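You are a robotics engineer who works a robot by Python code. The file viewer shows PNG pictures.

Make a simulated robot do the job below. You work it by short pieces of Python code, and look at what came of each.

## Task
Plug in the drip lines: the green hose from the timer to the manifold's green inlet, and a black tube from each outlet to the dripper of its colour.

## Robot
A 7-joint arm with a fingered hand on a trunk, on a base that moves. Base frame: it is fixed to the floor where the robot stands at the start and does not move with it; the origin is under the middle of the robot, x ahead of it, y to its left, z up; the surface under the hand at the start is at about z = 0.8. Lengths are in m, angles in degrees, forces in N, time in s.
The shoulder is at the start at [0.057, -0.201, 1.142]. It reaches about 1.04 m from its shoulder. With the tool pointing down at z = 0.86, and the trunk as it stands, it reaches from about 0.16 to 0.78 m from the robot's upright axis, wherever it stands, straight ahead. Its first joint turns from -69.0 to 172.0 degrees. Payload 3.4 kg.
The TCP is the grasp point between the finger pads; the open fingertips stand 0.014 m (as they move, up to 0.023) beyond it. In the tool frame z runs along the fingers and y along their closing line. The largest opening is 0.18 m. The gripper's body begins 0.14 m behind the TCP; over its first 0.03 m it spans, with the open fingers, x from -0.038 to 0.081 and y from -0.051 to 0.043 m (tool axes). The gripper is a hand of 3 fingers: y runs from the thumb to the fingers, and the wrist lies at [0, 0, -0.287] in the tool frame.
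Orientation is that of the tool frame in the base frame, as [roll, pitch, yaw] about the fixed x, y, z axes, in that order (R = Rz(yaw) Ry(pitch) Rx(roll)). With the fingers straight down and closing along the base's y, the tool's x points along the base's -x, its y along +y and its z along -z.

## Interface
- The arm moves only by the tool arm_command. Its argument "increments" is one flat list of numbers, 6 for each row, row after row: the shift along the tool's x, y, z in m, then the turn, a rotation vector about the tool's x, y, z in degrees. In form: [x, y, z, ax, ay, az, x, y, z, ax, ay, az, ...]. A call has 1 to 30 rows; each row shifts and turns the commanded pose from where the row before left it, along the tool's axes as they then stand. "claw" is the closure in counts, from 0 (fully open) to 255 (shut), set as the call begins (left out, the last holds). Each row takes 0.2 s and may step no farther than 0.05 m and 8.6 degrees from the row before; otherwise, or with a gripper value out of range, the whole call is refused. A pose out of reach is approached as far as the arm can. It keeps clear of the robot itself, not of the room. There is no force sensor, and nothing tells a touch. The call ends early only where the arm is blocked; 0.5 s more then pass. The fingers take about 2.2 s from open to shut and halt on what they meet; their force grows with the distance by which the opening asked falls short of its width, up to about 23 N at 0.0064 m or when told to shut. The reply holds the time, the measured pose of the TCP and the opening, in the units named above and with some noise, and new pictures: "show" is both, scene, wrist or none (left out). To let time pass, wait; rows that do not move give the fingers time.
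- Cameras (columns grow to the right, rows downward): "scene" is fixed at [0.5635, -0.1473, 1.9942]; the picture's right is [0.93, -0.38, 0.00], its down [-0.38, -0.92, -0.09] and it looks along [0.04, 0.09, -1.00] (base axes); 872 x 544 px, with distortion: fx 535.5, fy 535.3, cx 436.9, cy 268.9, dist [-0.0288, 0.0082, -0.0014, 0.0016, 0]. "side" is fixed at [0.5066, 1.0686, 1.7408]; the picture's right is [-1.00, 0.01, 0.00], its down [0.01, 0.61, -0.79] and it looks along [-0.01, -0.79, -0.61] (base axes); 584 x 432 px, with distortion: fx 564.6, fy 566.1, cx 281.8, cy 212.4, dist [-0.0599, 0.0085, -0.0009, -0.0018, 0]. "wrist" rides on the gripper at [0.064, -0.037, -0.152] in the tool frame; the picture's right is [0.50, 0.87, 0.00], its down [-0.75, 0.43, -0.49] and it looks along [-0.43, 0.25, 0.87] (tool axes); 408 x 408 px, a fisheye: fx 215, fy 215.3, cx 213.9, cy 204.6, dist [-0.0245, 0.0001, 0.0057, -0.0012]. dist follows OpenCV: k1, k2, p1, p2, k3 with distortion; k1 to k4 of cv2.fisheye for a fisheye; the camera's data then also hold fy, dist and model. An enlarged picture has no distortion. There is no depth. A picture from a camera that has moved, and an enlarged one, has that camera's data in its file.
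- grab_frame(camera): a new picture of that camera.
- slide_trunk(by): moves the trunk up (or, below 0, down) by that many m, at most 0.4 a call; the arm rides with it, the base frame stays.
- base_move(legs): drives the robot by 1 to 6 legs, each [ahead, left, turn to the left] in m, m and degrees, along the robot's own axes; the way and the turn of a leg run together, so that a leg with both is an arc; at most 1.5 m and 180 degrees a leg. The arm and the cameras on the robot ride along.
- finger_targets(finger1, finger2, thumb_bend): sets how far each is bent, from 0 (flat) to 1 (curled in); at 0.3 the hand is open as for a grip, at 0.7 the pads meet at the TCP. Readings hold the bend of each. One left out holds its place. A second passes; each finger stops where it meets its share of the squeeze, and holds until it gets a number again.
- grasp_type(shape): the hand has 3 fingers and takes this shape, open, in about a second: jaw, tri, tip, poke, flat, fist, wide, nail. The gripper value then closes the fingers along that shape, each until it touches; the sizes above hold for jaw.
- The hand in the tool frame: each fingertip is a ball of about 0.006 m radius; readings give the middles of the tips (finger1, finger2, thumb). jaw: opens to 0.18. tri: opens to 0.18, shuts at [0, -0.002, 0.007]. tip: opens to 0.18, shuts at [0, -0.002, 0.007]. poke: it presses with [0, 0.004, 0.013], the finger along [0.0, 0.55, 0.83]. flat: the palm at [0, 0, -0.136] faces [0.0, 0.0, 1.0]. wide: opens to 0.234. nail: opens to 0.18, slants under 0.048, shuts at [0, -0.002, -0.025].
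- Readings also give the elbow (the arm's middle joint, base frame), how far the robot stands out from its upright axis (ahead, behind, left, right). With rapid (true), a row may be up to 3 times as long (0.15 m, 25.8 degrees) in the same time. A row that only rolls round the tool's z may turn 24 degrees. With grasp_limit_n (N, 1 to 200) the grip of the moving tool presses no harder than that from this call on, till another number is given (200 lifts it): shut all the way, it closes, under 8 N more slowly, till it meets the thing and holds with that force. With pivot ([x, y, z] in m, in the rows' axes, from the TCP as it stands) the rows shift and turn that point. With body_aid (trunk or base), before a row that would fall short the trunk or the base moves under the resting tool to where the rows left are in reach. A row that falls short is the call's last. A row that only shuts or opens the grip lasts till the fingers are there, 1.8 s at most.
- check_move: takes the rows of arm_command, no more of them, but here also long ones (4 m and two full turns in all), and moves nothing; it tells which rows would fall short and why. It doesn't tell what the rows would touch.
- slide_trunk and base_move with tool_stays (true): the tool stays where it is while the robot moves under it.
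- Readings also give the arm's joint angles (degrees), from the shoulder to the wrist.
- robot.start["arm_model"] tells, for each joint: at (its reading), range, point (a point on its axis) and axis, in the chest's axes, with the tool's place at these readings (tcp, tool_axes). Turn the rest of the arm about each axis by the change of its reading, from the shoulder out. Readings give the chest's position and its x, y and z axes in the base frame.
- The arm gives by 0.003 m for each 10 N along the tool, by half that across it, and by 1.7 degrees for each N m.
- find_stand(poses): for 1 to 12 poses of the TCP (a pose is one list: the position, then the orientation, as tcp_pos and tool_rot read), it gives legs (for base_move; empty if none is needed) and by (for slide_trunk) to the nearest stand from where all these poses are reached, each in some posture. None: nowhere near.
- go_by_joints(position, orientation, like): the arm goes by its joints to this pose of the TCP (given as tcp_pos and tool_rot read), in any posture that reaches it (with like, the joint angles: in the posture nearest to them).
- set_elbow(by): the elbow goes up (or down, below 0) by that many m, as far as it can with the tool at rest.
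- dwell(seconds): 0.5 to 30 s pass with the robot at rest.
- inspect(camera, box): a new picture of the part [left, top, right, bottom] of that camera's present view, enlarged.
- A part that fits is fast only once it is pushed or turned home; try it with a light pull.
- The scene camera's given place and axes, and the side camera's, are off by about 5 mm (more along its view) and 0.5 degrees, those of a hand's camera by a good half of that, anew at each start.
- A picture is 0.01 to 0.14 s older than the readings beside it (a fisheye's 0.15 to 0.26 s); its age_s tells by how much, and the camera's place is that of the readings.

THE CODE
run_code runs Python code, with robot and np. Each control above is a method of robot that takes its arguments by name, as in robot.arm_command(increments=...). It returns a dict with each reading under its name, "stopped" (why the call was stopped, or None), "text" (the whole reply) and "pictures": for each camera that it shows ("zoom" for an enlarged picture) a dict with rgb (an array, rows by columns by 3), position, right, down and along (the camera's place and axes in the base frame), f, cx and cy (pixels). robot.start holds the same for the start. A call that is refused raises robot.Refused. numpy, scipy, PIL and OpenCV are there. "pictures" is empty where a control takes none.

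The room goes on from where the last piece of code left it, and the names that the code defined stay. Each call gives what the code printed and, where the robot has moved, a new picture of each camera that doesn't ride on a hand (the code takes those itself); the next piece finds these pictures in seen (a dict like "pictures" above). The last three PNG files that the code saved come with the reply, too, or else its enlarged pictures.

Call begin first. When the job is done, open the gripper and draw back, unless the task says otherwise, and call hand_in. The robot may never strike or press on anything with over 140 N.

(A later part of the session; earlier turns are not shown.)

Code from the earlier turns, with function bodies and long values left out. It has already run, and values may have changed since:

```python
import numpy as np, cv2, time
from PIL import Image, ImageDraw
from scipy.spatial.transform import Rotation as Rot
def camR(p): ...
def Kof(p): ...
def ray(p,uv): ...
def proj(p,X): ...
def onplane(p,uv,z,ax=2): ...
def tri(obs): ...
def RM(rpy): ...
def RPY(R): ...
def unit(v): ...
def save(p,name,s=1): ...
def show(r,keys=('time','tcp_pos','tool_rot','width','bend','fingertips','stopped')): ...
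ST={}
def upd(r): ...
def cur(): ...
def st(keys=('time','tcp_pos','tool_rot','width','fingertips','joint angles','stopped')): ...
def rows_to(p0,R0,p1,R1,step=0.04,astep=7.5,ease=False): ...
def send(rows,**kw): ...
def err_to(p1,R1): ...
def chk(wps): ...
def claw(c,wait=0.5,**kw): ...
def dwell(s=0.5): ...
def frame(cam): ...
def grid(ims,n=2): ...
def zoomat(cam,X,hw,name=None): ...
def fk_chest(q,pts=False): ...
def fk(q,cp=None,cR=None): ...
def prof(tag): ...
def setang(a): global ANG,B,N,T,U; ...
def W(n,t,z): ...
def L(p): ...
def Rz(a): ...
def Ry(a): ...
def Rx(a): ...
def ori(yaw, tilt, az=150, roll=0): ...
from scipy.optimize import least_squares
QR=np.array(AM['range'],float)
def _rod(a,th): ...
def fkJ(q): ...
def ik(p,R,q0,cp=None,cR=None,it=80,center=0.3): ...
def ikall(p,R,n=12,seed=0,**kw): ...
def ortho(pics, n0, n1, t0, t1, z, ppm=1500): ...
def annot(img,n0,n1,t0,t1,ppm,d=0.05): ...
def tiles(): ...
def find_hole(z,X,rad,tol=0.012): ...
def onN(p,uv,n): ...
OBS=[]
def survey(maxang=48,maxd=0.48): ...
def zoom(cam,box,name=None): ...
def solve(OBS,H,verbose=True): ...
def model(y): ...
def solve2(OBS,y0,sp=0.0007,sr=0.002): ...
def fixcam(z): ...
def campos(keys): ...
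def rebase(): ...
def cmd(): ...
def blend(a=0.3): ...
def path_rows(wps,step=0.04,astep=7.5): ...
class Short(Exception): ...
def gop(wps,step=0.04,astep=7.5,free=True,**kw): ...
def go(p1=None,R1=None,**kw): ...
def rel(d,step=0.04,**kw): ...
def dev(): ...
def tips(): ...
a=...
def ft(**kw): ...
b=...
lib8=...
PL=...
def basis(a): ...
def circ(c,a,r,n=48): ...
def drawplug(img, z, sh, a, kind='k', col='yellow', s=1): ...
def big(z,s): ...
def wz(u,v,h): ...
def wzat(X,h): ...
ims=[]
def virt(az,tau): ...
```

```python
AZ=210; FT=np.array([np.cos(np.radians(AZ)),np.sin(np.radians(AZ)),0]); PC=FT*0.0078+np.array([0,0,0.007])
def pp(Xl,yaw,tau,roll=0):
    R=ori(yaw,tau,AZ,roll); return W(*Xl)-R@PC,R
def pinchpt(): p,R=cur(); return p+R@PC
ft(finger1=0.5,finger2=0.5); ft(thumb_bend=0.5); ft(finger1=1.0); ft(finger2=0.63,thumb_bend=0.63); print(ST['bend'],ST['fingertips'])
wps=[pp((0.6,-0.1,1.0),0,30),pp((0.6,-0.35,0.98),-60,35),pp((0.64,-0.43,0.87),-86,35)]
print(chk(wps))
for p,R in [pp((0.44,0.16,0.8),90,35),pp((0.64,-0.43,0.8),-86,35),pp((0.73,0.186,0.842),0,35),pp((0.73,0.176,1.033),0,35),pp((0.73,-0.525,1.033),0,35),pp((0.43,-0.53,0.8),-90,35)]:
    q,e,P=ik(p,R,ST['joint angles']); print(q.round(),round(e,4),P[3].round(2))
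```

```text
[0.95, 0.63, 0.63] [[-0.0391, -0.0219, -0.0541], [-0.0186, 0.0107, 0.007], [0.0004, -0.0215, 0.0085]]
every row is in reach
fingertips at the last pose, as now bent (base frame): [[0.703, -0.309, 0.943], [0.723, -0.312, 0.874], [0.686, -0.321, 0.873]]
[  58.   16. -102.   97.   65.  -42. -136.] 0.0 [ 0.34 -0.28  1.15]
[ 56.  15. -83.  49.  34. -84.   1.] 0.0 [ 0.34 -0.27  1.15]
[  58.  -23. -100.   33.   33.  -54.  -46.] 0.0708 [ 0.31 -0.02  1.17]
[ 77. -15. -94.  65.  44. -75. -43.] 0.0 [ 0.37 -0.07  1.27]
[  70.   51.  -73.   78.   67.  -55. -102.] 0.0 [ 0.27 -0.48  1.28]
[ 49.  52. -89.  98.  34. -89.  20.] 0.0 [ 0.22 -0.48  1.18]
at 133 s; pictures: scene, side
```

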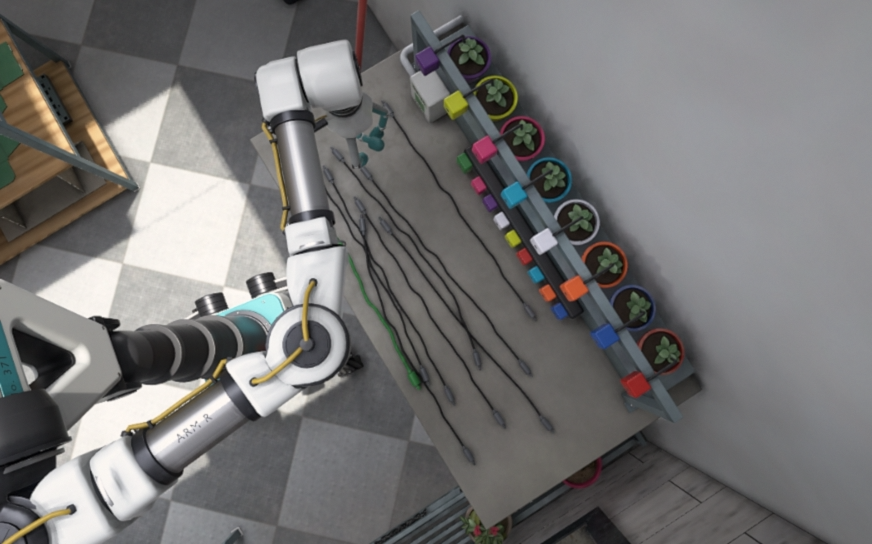

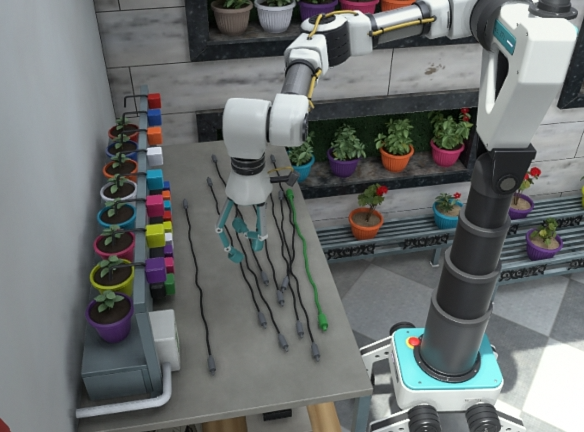

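```python
ft(finger1=1.0); print(ST['bend'],ST['fingertips'])
gop(wps); dwell(); st()
Xp=W(0.640,-0.435,0.80)
VB=[wzat(Xp,40)]
go(*pp((0.66,-0.40,0.86),-60,20)); dwell(); VB.append(wzat(Xp,40))
go(*pp((0.62,-0.44,0.86),-120,40)); dwell(); VB.append(wzat(Xp,40))
go(*pp((0.64,-0.432,0.835),-86,35)); dwell(); VB.append(wzat(Xp,40))
a=B@Rz(-86)@[1,0,0]
save(grid([drawplug(big(z,1.5),z,Xp+a*0.014,a,s=1.5) for z in VB]),'a.png')
```

```text
[1.0, 0.63, 0.63] [[-0.0379, -0.0215, -0.0698], [-0.0186, 0.0107, 0.007], [0.0004, -0.0215, 0.0085]]
{'time': 139.1, 'tcp_pos': [0.7023, -0.3052, 0.8733], 'tool_rot': [-160.4, 29.9, 139.2], 'width': 0.0714, 'fingertips': [[-0.0379, -0.0215, -0.0698], [-0.0186, 0.0107, 0.007], [0.0004, -0.0215, 0.0085]], 'joint angles': [73.2, 23.0, -105.5, 66.6, 54.4, -85.7, 11.3], 'stopped': None}
OFF by [ 0.0107 13.2646]
time: 143.4
tcp_pos: [0.6955, -0.3093, 0.8615]
tool_rot: [-157.9, 29.5, 119.0]
width: 0.0714
shape: fingers
bend: [1.0, 0.63, 0.63]
fingertips: [[-0.0379, -0.0215, -0.0698], [-0.0186, 0.0107, 0.007], [0.0004, -0.0215, 0.0085]]
joint angles: [69.8, 0.8, -111.1, 20.9, 72.0, -85.1, 6.5]
elbow: [0.3761, -0.1784, 1.2189]
out of reach, approached as far as the arm can: row 8 (row 8: the arm is stretched; short by 0.005 m and 6.0 degrees)
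joints allow a turn about the tool's z of: [170.0, -180.0]
trunk travel left (down, up): [-0.47, 0.072]
robot x, y, heading: [-0.0032, 0.0016, 0.0]
stands out: [0.782, 0.255, 0.235, 0.334]
chest position: [0.0058, -0.0042, 1.3624]
chest axes: [[1.0, 0.0001, -0.0068], [-0.0001, 1.0, 0.0029], [0.0068, -0.0029, 1.0]]
Traceback (most recent call last):
  File "code24", line 7, in <module>
    go(*pp((0.62,-0.44,0.86),-120,40)); dwell(); VB.append(wzat(Xp,40))
    ~~^^^^^^^^^^^^^^^^^^^^^^^^^^^^^^^^
Short
at 143 s; pictures: scene, side, 479_zoom.png, 483_zoom.png
```

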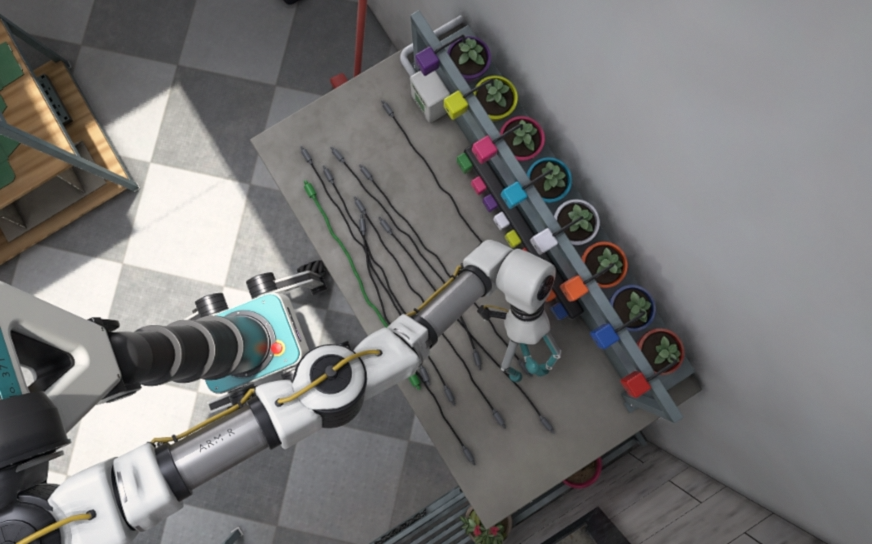

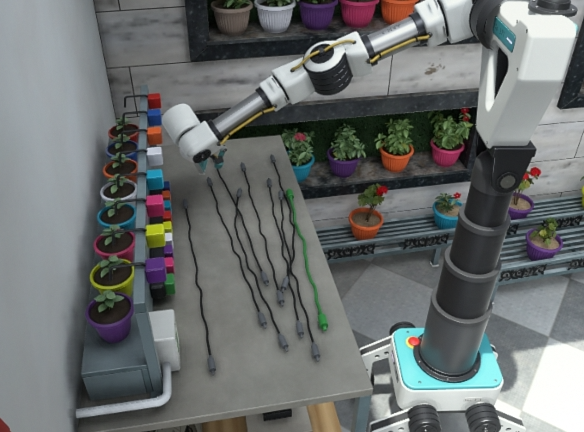

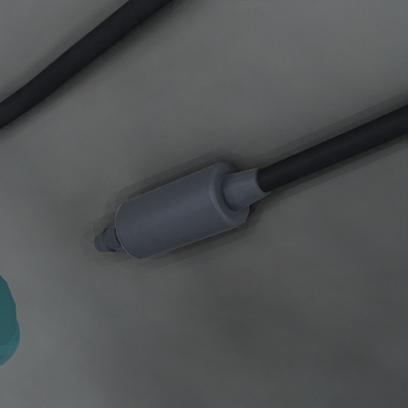

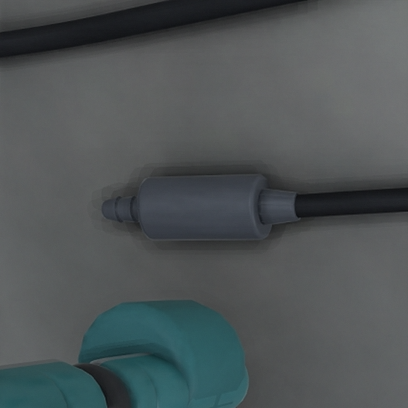

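```python
lib9=r'''
def hand_spheres():
    s=[((0,0,-0.16),0.052),((0,0,-0.2),0.045),((0,0,-0.24),0.045),((0,0,-0.29),0.055),((0,0,-0.342),0.075),((0.066,-0.038,-0.165),0.028)]
    for i,a in enumerate((30,150,270)):
        e=np.array([np.cos(np.radians(a)),np.sin(np.radians(a)),0]); t=np.array(ST['fingertips'][i]); rho=t@e
        if t[2]<-0.015 and rho<0: pts=[(0.035,-0.135),(0.036,-0.1),(0.037,-0.06),(0.01,-0.055),(-0.015,-0.05)]; s.append((tuple(t-e*-0.005+[0,0,0.005]),0.016))
        else: pts=[(0.035,-0.135),(0.04+rho*0.3,-0.1),(0.048+rho*0.5,-0.07),(0.038+rho*0.7,-0.045),(0.028+rho*0.9,-0.022)]; s.append((tuple(t+e*0.011-[0,0,0.002]),0.012))
        s+=[(tuple(e*r+[0,0,z]),0.009) for r,z in pts]
    return np.array([c for c,r in s],float),np.array([r for c,r in s])
BOX={'timer':((0.746,0.82),(0.143,0.228),(0.79,0.905)),'manifold':((0.746,0.82),(-0.39,0.04),(0.82,0.865)),'shelf':((0.79,0.95),(-0.62,0.28),(0.79,0.90)),'rail':((0.785,0.95),(-0.62,0.28),(0.79,1.06)),'wall':((0.9,2),(-2,2),(0,3))}
for i in range(8): BOX['drip%d'%i]=((0.746,0.79),(0.1756-0.1*i-0.021,0.1756-0.1*i+0.021),(1.011,1.054))
BOX['table']=((0.38,0.92),(-0.69,0.345),(0.70,0.793))
def clearance(p,R,skip=()):
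    C,r=hand_spheres(); X=(p+C@R.T)@B; best=(9,None,None)
    for k,b in BOX.items():
        if k in skip: continue
        b=np.array(b); d=np.linalg.norm(np.maximum(np.maximum(b[:,0]-X,X-b[:,1]),0),axis=1)-r; i=d.argmin()
        if d[i]<best[0]: best=(round(float(d[i]),4),k,tuple(C[i].round(3).tolist()))
    return best
def pathclear(wps,skip=()):
    p,R=cmd(); best=(9,None,None)
    for q,Q in wps:
        q=p if q is None else np.array(q,float); Q=R if Q is None else Q; rv=Rot.from_matrix(R.T@Q).as_rotvec()
        n=int(2+max(np.linalg.norm(q-p)/0.01,np.linalg.norm(rv)/0.04))
        for s in np.linspace(0,1,n)[1:]:
            c=clearance(p+(q-p)*s,R@Rot.from_rotvec(rv*s).as_matrix(),skip)
            if c[0]<best[0]: best=c
        p,R=q,Q
    return best
def mv(wps,margin=0.01,skip=(),**kw):
    if isinstance(wps,tuple): wps=[wps]
    c=pathclear(wps,skip)
    if c[0]<margin: print('TOO CLOSE',c); raise Short()
    t=chk(wps)
    if 'every row' not in t: print(t); raise Short()
    return gop(wps,**kw)
'''
open('lib9.py','w').write(lib9); exec(lib9)
print(clearance(*cur())); VB.append(wzat(Xp,40))
mv(pp((0.58,-0.40,0.90),-70,35)); st()
poses=[pp((0.44,0.2,0.8),90,35),pp((0.66,0.23,0.8),90,35),pp((0.7,-0.34,0.8),-86,35),pp((0.73,0.186,0.842),0,35),pp((0.73,-0.366,0.842),0,35),pp((0.73,0.176,1.033),0,35),pp((0.73,-0.525,1.033),0,35),pp((0.43,-0.55,0.8),-90,35),pp((0.43,-0.3,0.8),-90,35),pp((0.5,-0.1,1.0),0,35)]
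res=[]
q0=np.array([60,15,-90,80,40,-70,-50.])
for bx in (0,0.05):
  for by in (0.05,0.15,0.25):
    for hd in (0,10,25):
      for dz in (0.1,0.2):
        s=dz/0.22; cp_=Rz(hd)@np.array([0.041-0.037*s,0,1.144+dz])+[bx,by,0]; cR_=Rz(hd)@Ry(7.3-7*s); m=[]
        for p,R in poses:
            q,e,P=ik(p,R,q0,cp_,cR_,it=40); mm=np.minimum(q-QR[:,0],QR[:,1]-q); mm[3]=min(mm[3],q[3]-30); m.append(mm.min() if e<0.002 else -100*e)
        res.append((round(min(m),1),bx,by,hd,dz,np.round(m)))
for r_ in sorted(res,key=lambda r:-r[0])[:8]: print(r_)
save(frame('wrist'),'a.png')
```

```text
(0.015, 'drip4', (0.0, 0.0, -0.29))
{'time': 145.4, 'tcp_pos': [0.6319, -0.2855, 0.902], 'tool_rot': [-160.7, 29.9, 154.9], 'width': 0.0714, 'fingertips': [[-0.0379, -0.0215, -0.0698], [-0.0186, 0.0107, 0.007], [0.0004, -0.0215, 0.0085]], 'joint angles': [71.8, 37.3, -103.9, 97.5, 42.9, -90.3, 11.6], 'stopped': None}
(np.float64(-1.5), 0, 0.05, 10, 0.2, array([37., -1., 16., 22., 55., 29., 52., 32., 13., -1.]))
(np.float64(-1.8), 0, 0.25, 25, 0.2, array([18.,  1., 36., 40., 47., 22., 17., 54., 26., -2.]))
(np.float64(-3.3), 0.05, 0.05, 0, 0.2, array([36.,  2., 23., 13., 56., 19., 57., 28., 11., -3.]))
(np.float64(-4.7), 0, 0.15, 0, 0.2, array([32., -3., -5., 26., 41., 32., 25., 39., 16.,  1.]))
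(np.float64(-5.1), 0, 0.05, 0, 0.1, array([29.,  7., 21., 15., 53., 18., 49., 21., 13., -5.]))
(np.float64(-5.3), 0, 0.15, 10, 0.2, array([29., -0., 20., 37., 49., 33., 36., 44., 18., -5.]))
(np.float64(-6.0), 0.05, 0.25, 0, 0.2, array([22., -1., 23., 42., 42., 30., 14., 50., 23., -6.]))
(np.float64(-6.3), 0.05, 0.25, 25, 0.2, array([14., 10., 38., 33., 55., 14., 26., 50., 20., -6.]))
at 145 s; pictures: scene, side, a.png
```

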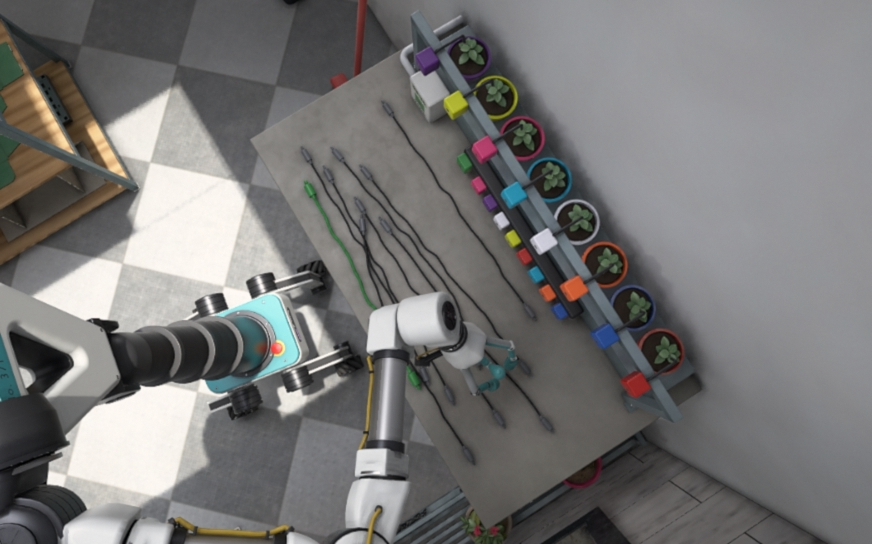

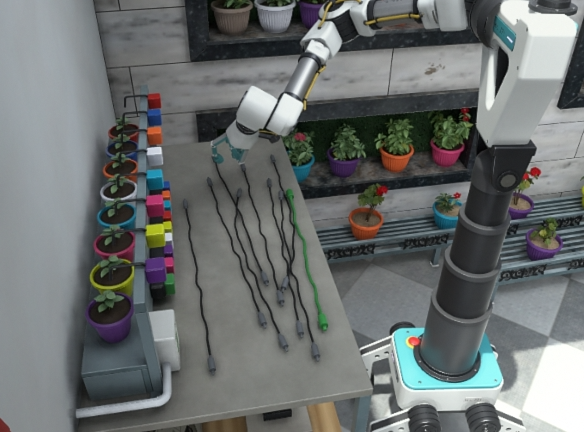

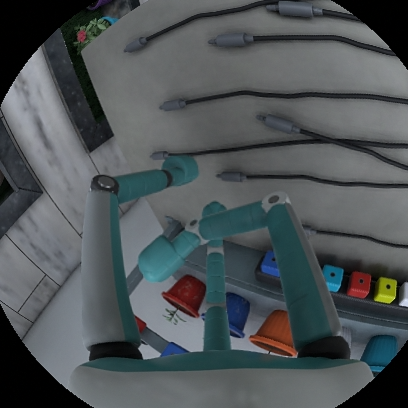

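```python
lib10=r'''
from scipy.ndimage import map_coordinates
def parts(P):
    e=0.0006
    return [[(-P['Lb'],P['R']-e),(-P['Lb']+e,P['R']),(-e,P['R']),(0,P['R']-e)],
            [(0,P['rn']*0.88),(P['Ln']*0.66,P['rn']*0.88)],
            [(P['Ln']*0.64,P['rn']),(P['Ln'],P['rn']*0.66)],
            [(-P['Lb']-P['Lr'],P['rr']*0.8),(-P['Lb'],P['rr'])]]
_TH=np.linspace(0,2*np.pi,72,endpoint=False)
def surf(sh,a,P,ref):
    a=unit(a);u=unit(np.cross(a,ref));v=np.cross(a,u);ring=np.outer(np.cos(_TH),u)+np.outer(np.sin(_TH),v)
    return [np.vstack([sh+a*x+r*ring for x,r in pr]) for pr in parts(P)]
def plugness(z,kind):
    im=cv2.GaussianBlur(z['rgb'].astype(np.float32),(0,0),0.8);r,g,b=im[...,0],im[...,1],im[...,2];m=(r+g+b)/3+8
    teal=((g-r)/m>0.3)&((b-r)/m>0.3)
    if kind=='g': s=np.clip((g-np.maximum(r,b))/m,-0.05,0.35)/0.35; bad=teal&((g-b)/m<0.18)
    else:
        s=np.clip((b-g)/m,-0.02,0.12)/0.12; sat=(im.max(2)-im.min(2))/m; bad=teal|(sat>0.45)|(m<45)
    return s,cv2.dilate(bad.astype(np.uint8),np.ones((5,5),np.uint8))>0
def silh(z,S,sp=3.0):
    uv=[proj(z,s) for s in S];hs=[cv2.convexHull(u.astype(np.float32),returnPoints=False)[:,0] for u in uv];out=[]
    for k,(u,h) in enumerate(zip(uv,hs)):
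        c=u[h].mean(0);acc=0
        for i,j in zip(h,np.roll(h,-1)):
            d=u[j]-u[i];l=np.linalg.norm(d)
            if l<1e-6: continue
            n=np.array([d[1],-d[0]])/l
            if n@(u[i]-c)<0:n=-n
            while acc<l:
                s=acc/l;q=u[i]+d*s;acc+=sp
                if any(cv2.pointPolygonTest(uv[m][hs[m]].astype(np.float32),(float(q[0]),float(q[1])),True)>-1.5 for m in range(len(S)) if m!=k): continue
                out.append((k,i,j,s,q[0],q[1],n[0],n[1]))
            acc-=l
    return np.array(out)
def edges(maps,sl,rng,hw):
    s,bad=maps;q=sl[:,4:6];n=sl[:,6:8];o=np.arange(-rng-hw,rng+hw+0.01,0.5);P=q[:,None]+n[:,None]*o[None,:,None]
    v=map_coordinates(s,[P[...,1],P[...,0]],order=1,mode='nearest');bd=map_coordinates(bad.astype(np.float32),[P[...,1],P[...,0]],order=0,cval=1)
    m=int(hw*2);ker=np.r_[np.linspace(0.3,1,m),0,-np.linspace(1,0.3,m)];ker/=ker[:m].sum()
    Wn=np.lib.stride_tricks.sliding_window_view(v,len(ker),axis=1)@ker;Bd=np.lib.stride_tricks.sliding_window_view(bd,len(ker),axis=1)[...,m//2:-(m//2)].max(2)
    oo=o[m:-m];sc=Wn*(1-0.25*(oo/rng)**2)-5*Bd;i=sc.argmax(1);ar=np.arange(len(i))
    ok=(sc[ar,i]>0.3)&(i>0)&(i<len(oo)-1);i=np.clip(i,1,len(oo)-2);ok&=(Bd[ar,i-1]+Bd[ar,i+1]==0)
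    den=Wn[ar,i-1]-2*Wn[ar,i]+Wn[ar,i+1];sub=np.clip(0.5*(Wn[ar,i-1]-Wn[ar,i+1])/np.where(np.abs(den)<1e-6,-1,den),-1,1)
    return oo[i]+0.5*sub,ok
def dirv(yaw,pitch): y,p=np.radians([yaw,pitch]); return B@np.array([np.cos(y)*np.cos(p),np.sin(y)*np.cos(p),np.sin(p)])
def fitplug(views,x0,kind='k',sig=(0.02,0.02,0.02,20,20),dims=(),prior=None,rngs=(0.005,0.003,0.0015,0.0008,0.0006),camfree=0):
    # x: shoulder n,t,z (rack frame), yaw, pitch
    P0=dict(PL[kind]);x=np.r_[x0,[P0[d] for d in dims],np.zeros(3*len(views) if camfree else 0)];xp=np.r_[x0 if prior is None else prior,x[5:]]
    sg=np.r_[sig,[0.003]*len(dims),[camfree]*(len(x)-5-len(dims))];maps=[plugness(z,kind) for z in views]
    def geo(x,vi):
        P=dict(P0);P.update(zip(dims,x[5:]));o=x[5+len(dims)+3*vi:8+len(dims)+3*vi] if camfree else 0
        return surf(W(*x[:3])+o,dirv(x[3],x[4]),P,np.array([0.05,0.1,1.]))
    for rg in rngs:
        D=[]
        for vi,z in enumerate(views):
            ppm=z['f']/abs((W(*x[:3])-z['position'])@camR(z)[2]);sl=silh(z,geo(x,vi),max(1.5,ppm*0.0005));off,ok=edges(maps[vi],sl,max(2,np.ceil(rg*ppm)),3 if ppm>3000 else 2);D.append((sl[ok],off[ok],len(sl),ppm))
        def res(y,raw=False):
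            r=[]
            for vi,(z,(sl,off,_,ppm)) in enumerate(zip(views,D)):
                if len(sl)==0: continue
                S=geo(y,vi);st_=np.cumsum([0]+[len(s) for s in S]);S=np.vstack(S);k=st_[sl[:,0].astype(int)]
                X=S[k+sl[:,1].astype(int)]*(1-sl[:,3:4])+S[k+sl[:,2].astype(int)]*sl[:,3:4]
                r.append(np.sum((proj(z,X).reshape(-1,2)-sl[:,4:6])*sl[:,6:8],1)-off)
            r=np.concatenate(r) if r else np.zeros(0)
            if raw: return r
            c=max(0.7,rg*D[0][3]*0.15); r=np.sign(r)*c*np.sqrt(np.log1p((r/c)**2))
            return np.r_[r/1.5,(y-xp)/sg]
        s=least_squares(res,x,x_scale=sg,max_nfev=25);x=s.x
    r=res(x,True);sd=np.sqrt(np.diag(np.linalg.inv(s.jac.T@s.jac)))
    return dict(x=x[:5],dims=dict(zip(dims,x[5:].round(5).tolist())),sd=sd[:5],n=[(len(d[0]),d[2]) for d in D],med=round(float(np.median(np.abs(r))),2) if len(r) else 9,geo=[geo(x,i) for i in range(len(views))],all=x)
def overlay(z,S,s=1.5,pts=(),col='yellow'):
    im=Image.fromarray(big(z,s));d=ImageDraw.Draw(im)
    if S is not None:
        for q in silh(z,S,4)[:,4:6]: q=(q+.5)*s-.5;d.point(tuple(q),fill=col);d.point((q[0]+1,q[1]),fill=col)
    for X in pts: q=(proj(z,X)+.5)*s-.5;d.line([q[0]-4,q[1],q[0]+4,q[1]],fill='red');d.line([q[0],q[1]-4,q[0],q[1]+4],fill='red')
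    return np.array(im)
def pf(f): print('fit',f['x'].round(4),'sd',(f['sd']*[1e3,1e3,1e3,1,1]).round(2),f['n'],f['med'],f['dims'])
'''
open('lib10.py','w').write(lib10); exec(lib10)
dwell(); VB.append(wzat(Xp,34))
f=fitplug(VB,[0.641,-0.447,0.80,-86,0],camfree=0.001); pf(f)
f=fitplug(VB,f['x'],dims=('R','Lb','Ln','rn','Lr','rr'),camfree=0.0008); pf(f); print(f['all'][11:].reshape(-1,3)*1000)
save(grid([overlay(z,g) for z,g in zip(VB,f['geo'])]),'a.png')
```

```text
fit [  0.6411  -0.4552   0.7927 -86.2381   3.7793] sd [0.59 0.73 0.85 0.29 0.66] [(150, 199), (148, 215), (17, 200), (106, 201)] 0.61 {}
fit [  0.6356  -0.4486   0.8048 -84.6656   0.0771] sd [0.75 1.16 1.52 0.17 0.44] [(147, 191), (185, 211), (121, 185), (111, 196)] 0.29 {'R': 0.00681, 'Lb': 0.02851, 'Ln': 0.01145, 'rn': 0.00293, 'Lr': 0.00731, 'rr': 0.00375}
[[ 0.2992  0.5945  0.2486]
 [-0.3257 -0.3923  0.5082]
 [-0.2978  0.1032 -0.6135]
 [ 0.3097 -0.2968 -0.1244]]
at 146 s; pictures: scene, side, a.png
```

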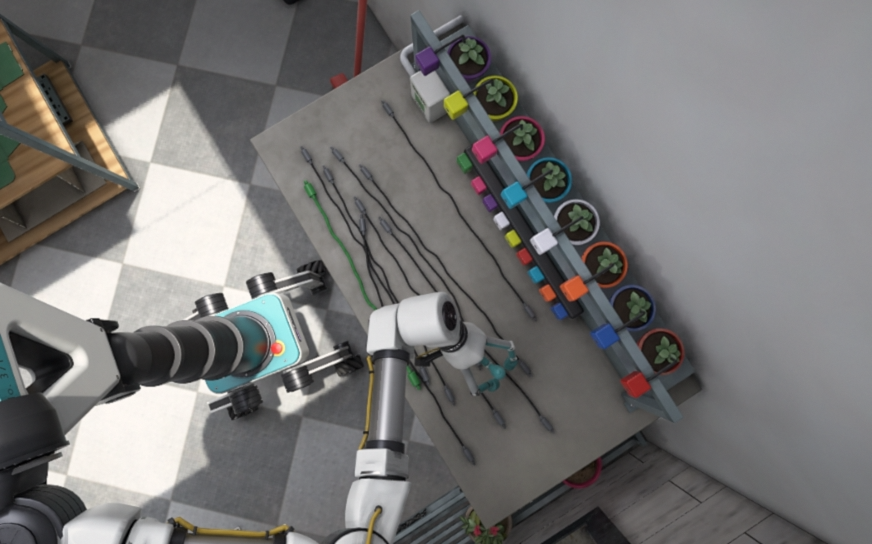

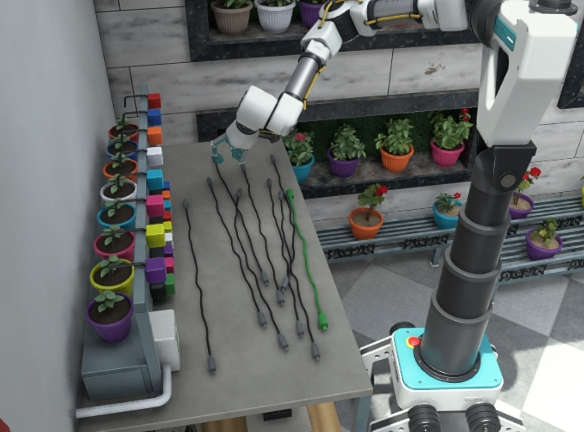

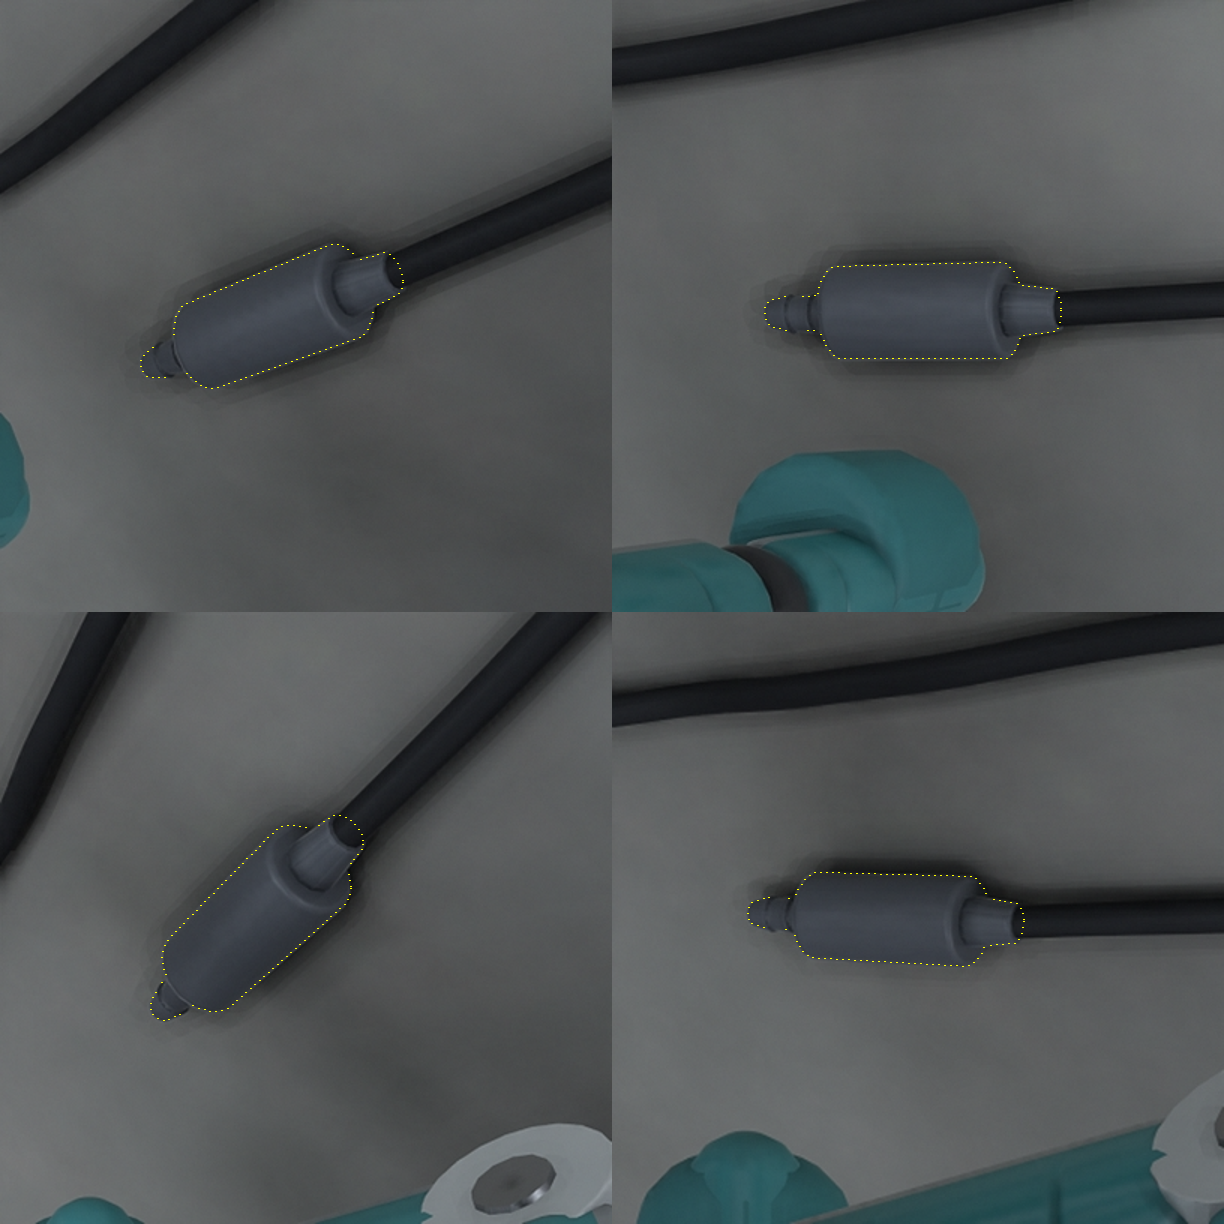

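```python
PL['k']=dict(R=0.0069,Lb=0.0289,Ln=0.0116,rn=0.00297,Lr=0.0074,rr=0.0038); ZT=0.7955
MR=Rot.from_matrix([camR(fixcam(o['cam']))@o['R'] for o in OBS]).mean().as_matrix()  # tool -> cam
MP=np.mean([o['R'].T@(fixcam(o['cam'])['position']-o['p']) for o in OBS],0); print(MP)
def toolof(z):
    R=camR(z).T@MR; return z['position']-R@MP,R
def lookplug(x0,kind='k',h=40,sig=(0.02,0.02,0.0015,20,1.0),**kw):
    X=W(*x0[:3])-dirv(x0[3],x0[4])*0.012; z=wzat(X,h); f=fitplug([z],x0,kind,sig=sig,**kw); f['z']=z
    p,R=toolof(z); f['sh_t']=R.T@(W(*f['x'][:3])-p); f['a_t']=R.T@dirv(*f['x'][3:5]); return f
def target_from(f,tau,back,h,lat=0.0):
    # command pose that puts the pinch point 'back' behind the shoulder and h over the plug's axis
    x=f['x']; a=dirv(x[3],0); l=np.cross(U,a); Xp_=W(*x[:3])-a*back+U*h+l*lat; Rg=ori(x[3],tau,AZ); pg=Xp_-Rg@PC
    p,R=toolof(f['z']); pc,Rc=cmd(); return pc+(pg-p),Rg@R.T@Rc
x0=[0.6365,-0.45,ZT+0.0069,-84.7,0]
a=dirv(x0[3],0); X=L(W(*x0[:3])-a*0.018)
mv([pp((X[0],X[1],0.86),x0[3],35),pp((X[0],X[1],0.83),x0[3],35)]); dwell()
f=lookplug(x0); pf(f); i1=overlay(f['z'],f['geo'][0],1.3)
mv(target_from(f,35,0.018,0.012),margin=-0.01); dwell()
f=lookplug(x0); pf(f); print(L(pinchpt()),dev()); i2=overlay(f['z'],f['geo'][0],1.3,[pinchpt()])
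save(grid([i1,i2,zoomat('side',pinchpt(),49),zoomat('scene',pinchpt(),72)]),'a.png')
```

```text
[ 0.0637 -0.0381 -0.155 ]
fit [  0.6366  -0.4507   0.8022 -84.6142  -0.1648] sd [0.56 1.01 0.89 0.35 0.52] [(99, 187)] 0.22 {}
fit [  0.6384  -0.4514   0.8027 -84.9158   0.2896] sd [0.68 1.22 0.96 0.4  0.52] [(94, 186)] 0.26 {}
[ 0.6351 -0.4327  0.8154] [-0.6  0.9  1.2]
at 150 s; pictures: scene, side, a.png
```

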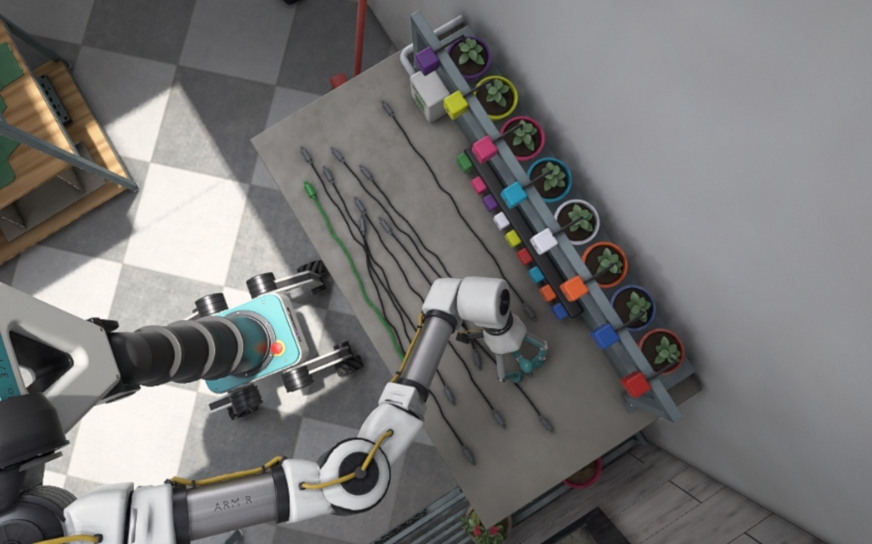

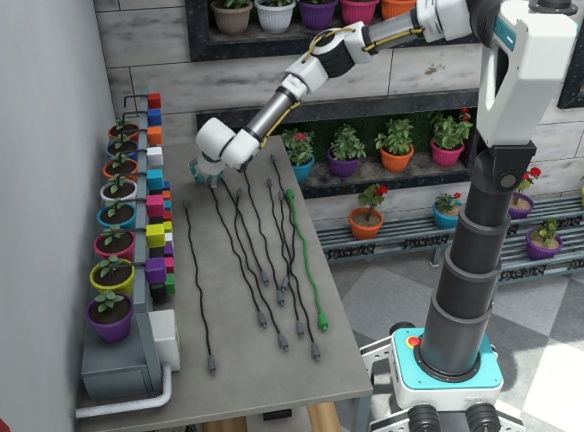

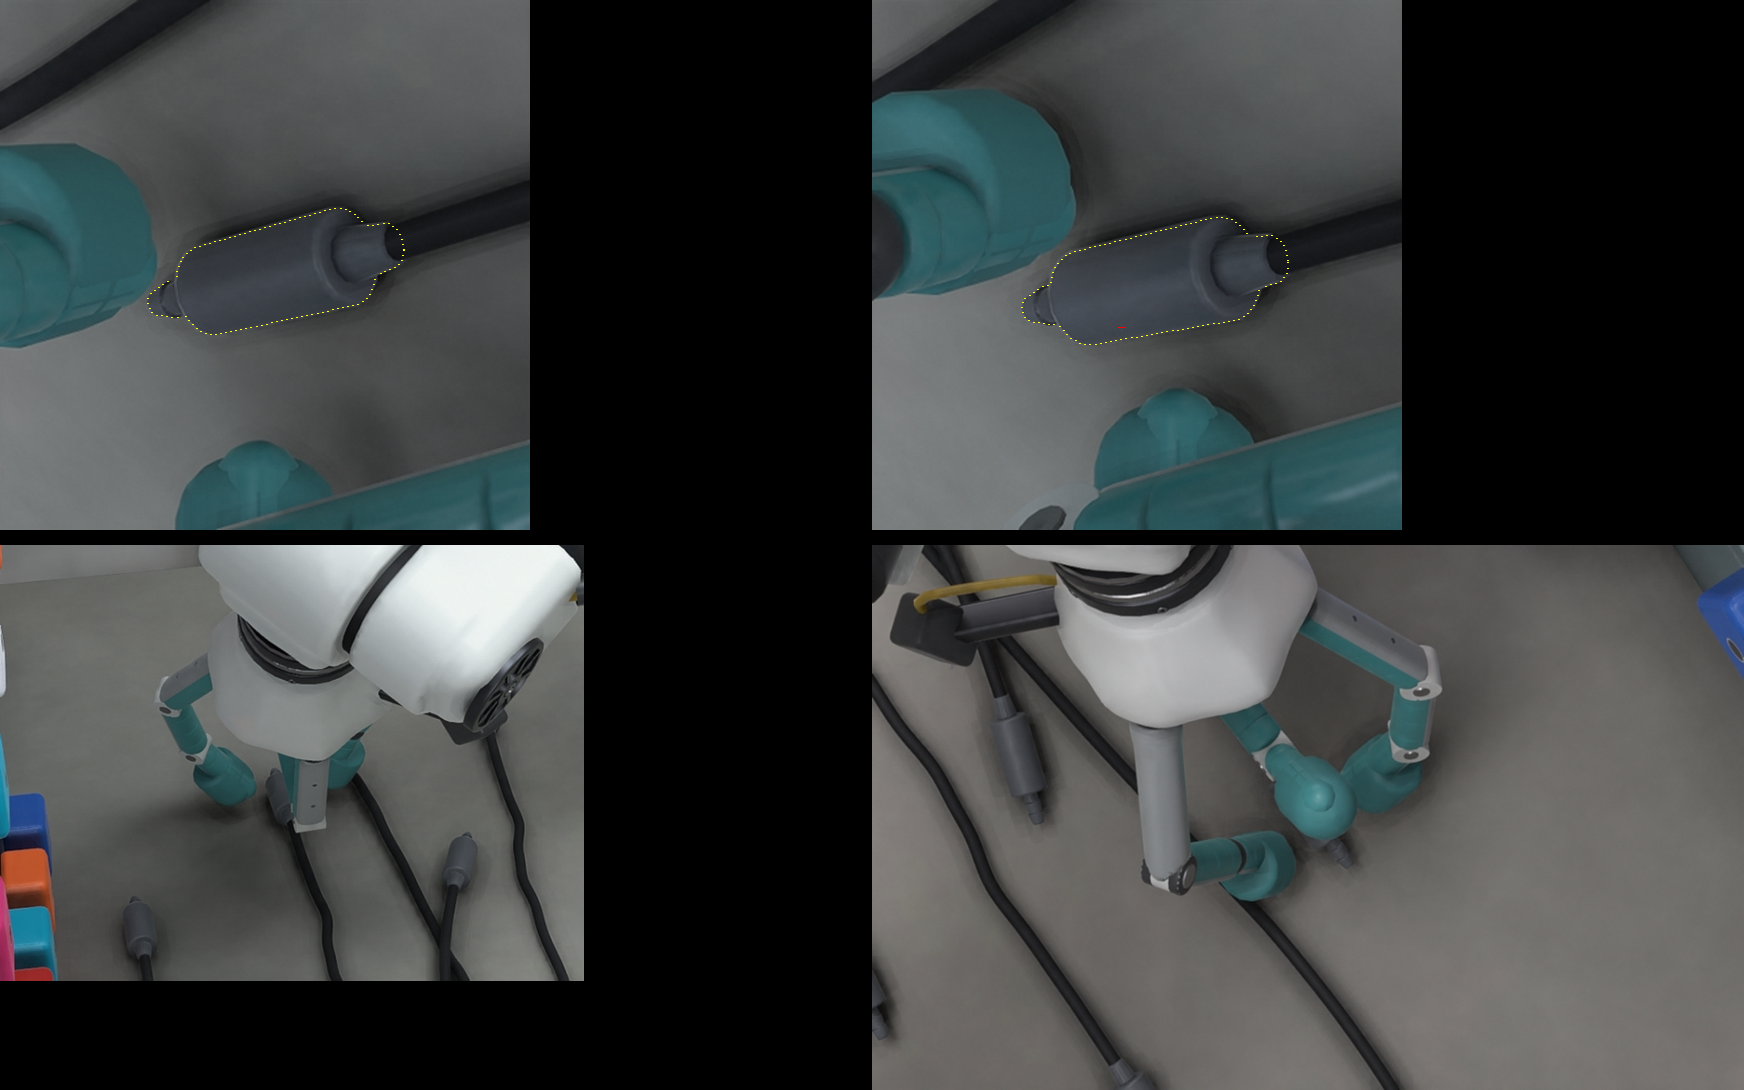

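```python
def inhand(f,tau=35):
    # plug in grip axes: forward (along nominal plug), left, up ; relative to the pinch point
    G=ori(0,tau,AZ).T@B; s=(f['sh_t']-PC)@G; a=f['a_t']@G
    return np.r_[s*1000,np.degrees(np.arctan2(a[1],a[0])),np.degrees(np.arcsin(a[2]))].round(2)
print(inhand(f))
mv(target_from(f,35,0.018,0.006),margin=-0.02); dwell(); f=lookplug(x0); print(inhand(f),dev(),L(pinchpt()))
for i in range(4):
    rel([0,0,-0.0015],free=False); dwell(); f=lookplug(x0); print(inhand(f),dev(),L(pinchpt()),ST['fingertips'][1:])
    if dev()[2]>3: break
save(overlay(f['z'],f['geo'][0],1.5),'a.png')
```

```text
[ 18.48   1.22 -12.78  -0.26   0.31]
[16.1  -0.68 -5.02 -0.09 -0.  ] [-1.5 -0.1  1.6] [ 0.6353 -0.434   0.8093]
[16.28 -0.49 -3.7  -0.22  0.18] [-1.5  0.   0.4] [ 0.6353 -0.4339  0.8066] [[-0.0186, 0.0107, 0.007], [0.0004, -0.0215, 0.0085]]
[16.63 -0.48 -2.89 -0.17 -0.01] [-2.6  0.8  0.1] [ 0.6343 -0.4331  0.8048] [[-0.0199, 0.0104, 0.0079], [0.0004, -0.0215, 0.0085]]
[16.46 -0.6  -2.94 -0.31  0.11] [-0.4 -1.1  2.4] [ 0.6365 -0.435   0.8056] [[-0.0193, 0.0112, 0.0057], [0.0003, -0.0215, 0.0068]]
[18.09 -0.33 -3.11 -0.24 -0.04] [0.8 2.1 5.3] [ 0.6377 -0.4318  0.807 ] [[-0.019, 0.0124, 0.0073], [0.0001, -0.0234, 0.0075]]
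at 156 s; pictures: scene, side, a.png
```

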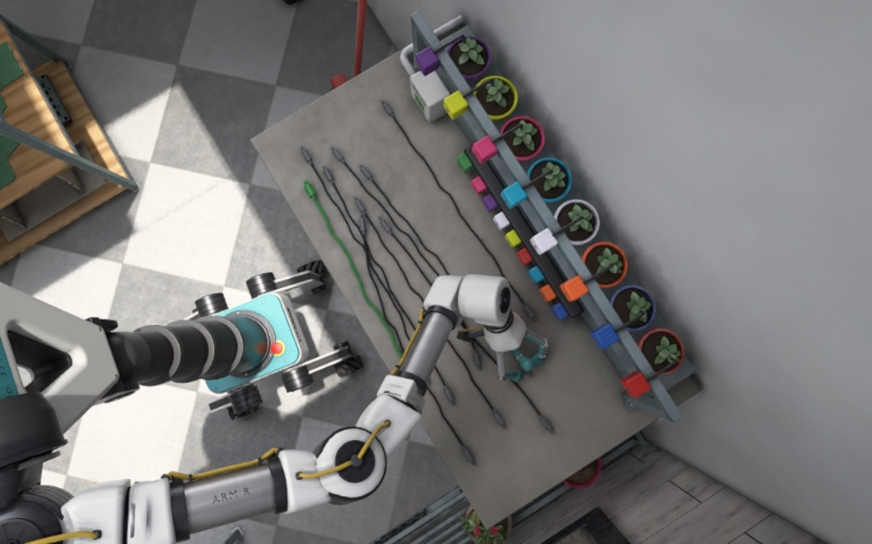

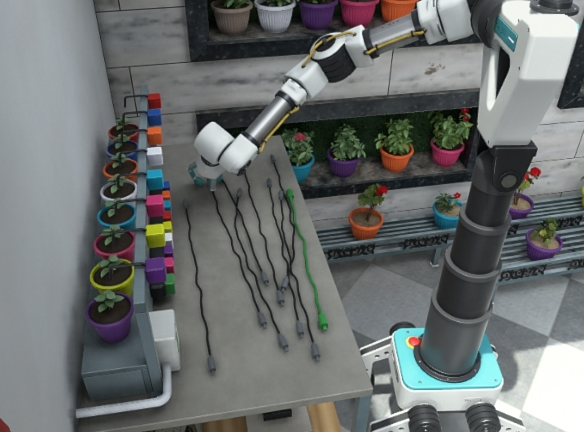

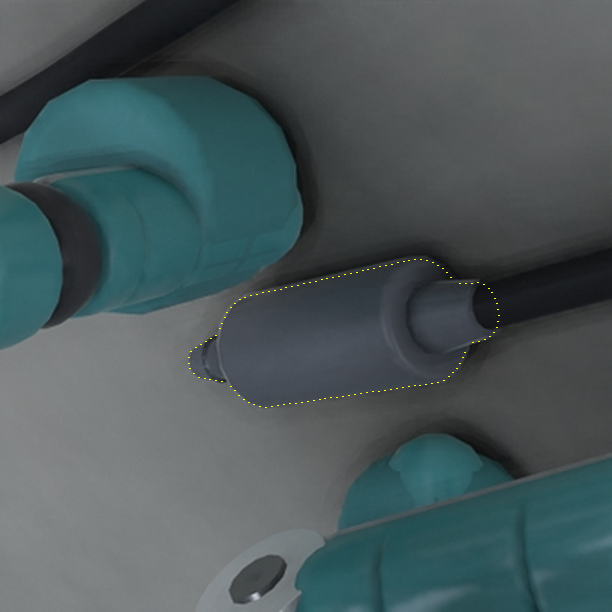

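```python
rel([0,0,0.003],free=False); dwell(); f=lookplug(x0); print(inhand(f),dev())
def withtips(f,s=1.5):
    z=f['z']; im=Image.fromarray(overlay(z,f['geo'][0],s)); d=ImageDraw.Draw(im); p,R=toolof(z)
    for t in ST['fingertips'][1:]:
        X=p+R@t; c=proj(z,circ(X,X-z['position'],0.006)); d.line([tuple((q+.5)*s-.5) for q in c],fill='orange')
    return np.array(im)
i1=withtips(f)
ft(finger2=0.72,thumb_bend=0.72); print(ST['text']); dwell(1); print(ST['bend'],ST['fingertips'])
f=lookplug(x0,sig=(0.02,0.02,0.003,20,10)); pf(f); print(inhand(f),dev())
save(grid([i1,withtips(f)]),'a.png')
```

```text
[17.02 -0.96 -3.16 -0.01 -0.02] [-1.7  0.7 -0.2]
time: 159.0
tcp_pos: [0.6998, -0.3111, 0.811]
tool_rot: [-160.4, 30.0, 140.5]
width: 0.0737
shape: fingers
bend: [1.0, 0.7, 0.68]
fingertips: [[-0.0379, -0.0215, -0.0698], [-0.0048, 0.005, 0.0048], [-0.0001, -0.0149, 0.0097]]
joint angles: [65.6, 19.0, -103.7, 56.0, 49.4, -79.6, 8.8]
elbow: [0.357, -0.2973, 1.2012]
trunk travel left (down, up): [-0.47, 0.072]
robot x, y, heading: [-0.0033, 0.0019, 0.0]
stands out: [0.753, 0.255, 0.235, 0.382]
chest position: [0.0039, -0.0049, 1.3646]
chest axes: [[1.0, 0.0002, -0.0053], [-0.0002, 1.0, 0.0035], [0.0053, -0.0035, 1.0]]
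[1.0, 0.7, 0.68] [[-0.0379, -0.0215, -0.0698], [-0.0055, 0.0036, 0.0046], [0.0005, -0.0171, 0.0098]]
fit [  0.639   -0.4522   0.8025 -76.6233   2.5643] sd [2.25 3.91 2.93 8.34 9.52] [(14, 191)] 0.6 {}
[17.99 -0.67 -6.38  7.94  2.32] [1.2 1.1 3.2]
at 160 s; pictures: scene, side, a.png
```

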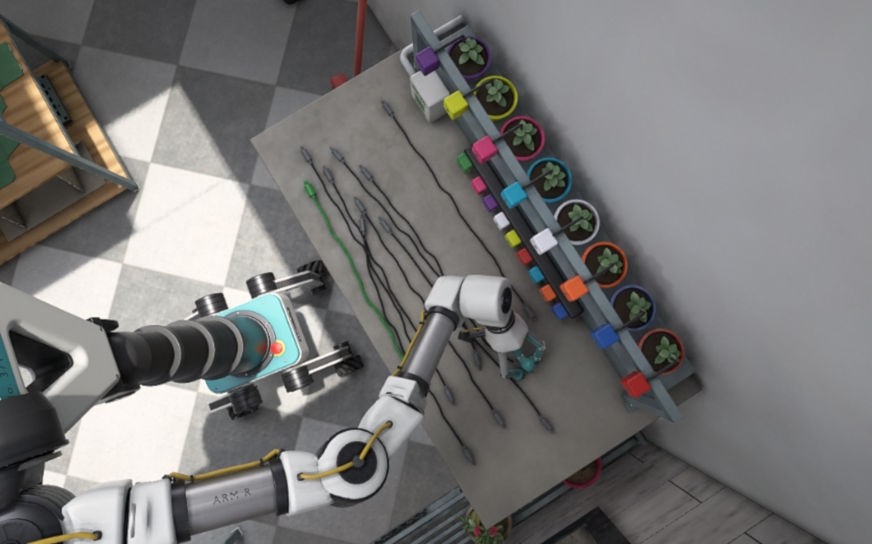

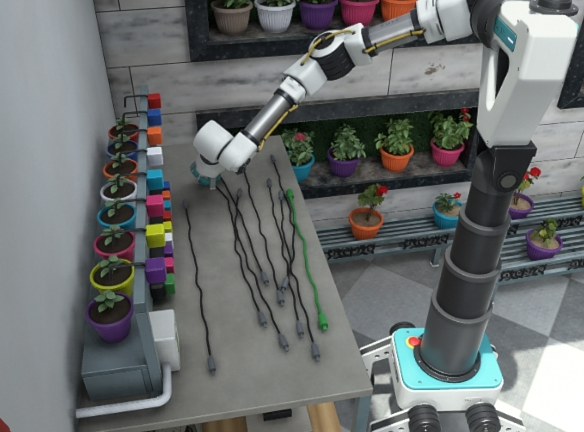

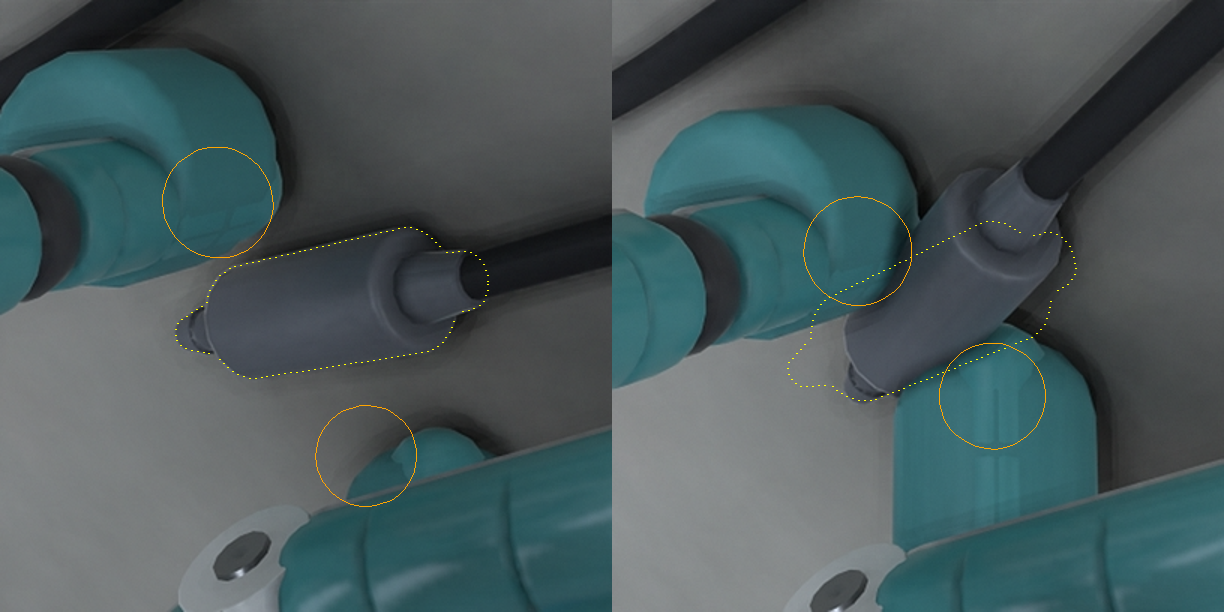

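```python
def bestfit(z,x0,kind='k',sig=(0.02,0.02,0.004,30,15),yaws=(0,),pitches=(0,),back=0.016):
    best=None; c=np.array(x0[:3])-L(dirv(*x0[3:5]))*back
    for dy in yaws:
        for dp in pitches:
            x=np.r_[c+L(dirv(x0[3]+dy,x0[4]+dp))*back,x0[3]+dy,x0[4]+dp]
            try: f=fitplug([z],x,kind,sig=sig)
            except Exception as e: continue
            sc=f['n'][0][0]/(0.3+f['med'])
            if best is None or sc>best[0]: best=(sc,f)
    f=best[1]; f['z']=z; p,R=toolof(z); f['sh_t']=R.T@(W(*f['x'][:3])-p); f['a_t']=R.T@dirv(*f['x'][3:5]); return f
f=bestfit(f['z'],x0,yaws=(15,25,35)); pf(f); print(inhand(f)); i1=withtips(f)
def predicted(f):
    p,R=cur(); a=L(R@f['a_t']); return np.r_[L(p+R@f['sh_t']),np.degrees(np.arctan2(a[1],a[0])),np.degrees(np.arcsin(a[2]))]
rel([0,0,0.02],step=0.005); dwell(); print(ST['bend'],ST['fingertips'])
z=wzat(pinchpt(),40); f2=bestfit(z,predicted(f),yaws=(-8,0,8),pitches=(-10,0,10)); pf(f2); print(inhand(f2))
save(grid([i1,withtips(f2),big(frame('wrist'),1.5),zoomat('side',pinchpt(),49)]),'a.png')
```

```text
fit [  0.6379  -0.4428   0.8044 -60.1665   0.8723] sd [0.48 0.85 0.7  0.18 0.63] [(61, 172)] 0.28 {}
[ 8.51 -0.84 -4.37 24.41  0.76]
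[1.0, 0.7, 0.68] [[-0.0379, -0.0215, -0.0698], [-0.0055, 0.0036, 0.0046], [0.0005, -0.0171, 0.0098]]
fit [  0.6346  -0.4437   0.8219 -60.9181   2.2789] sd [0.37 0.65 0.55 0.16 0.58] [(87, 177)] 0.38 {}
[ 8.61 -1.52 -3.76 23.72  2.45]
at 162 s; pictures: scene, side, a.png
```

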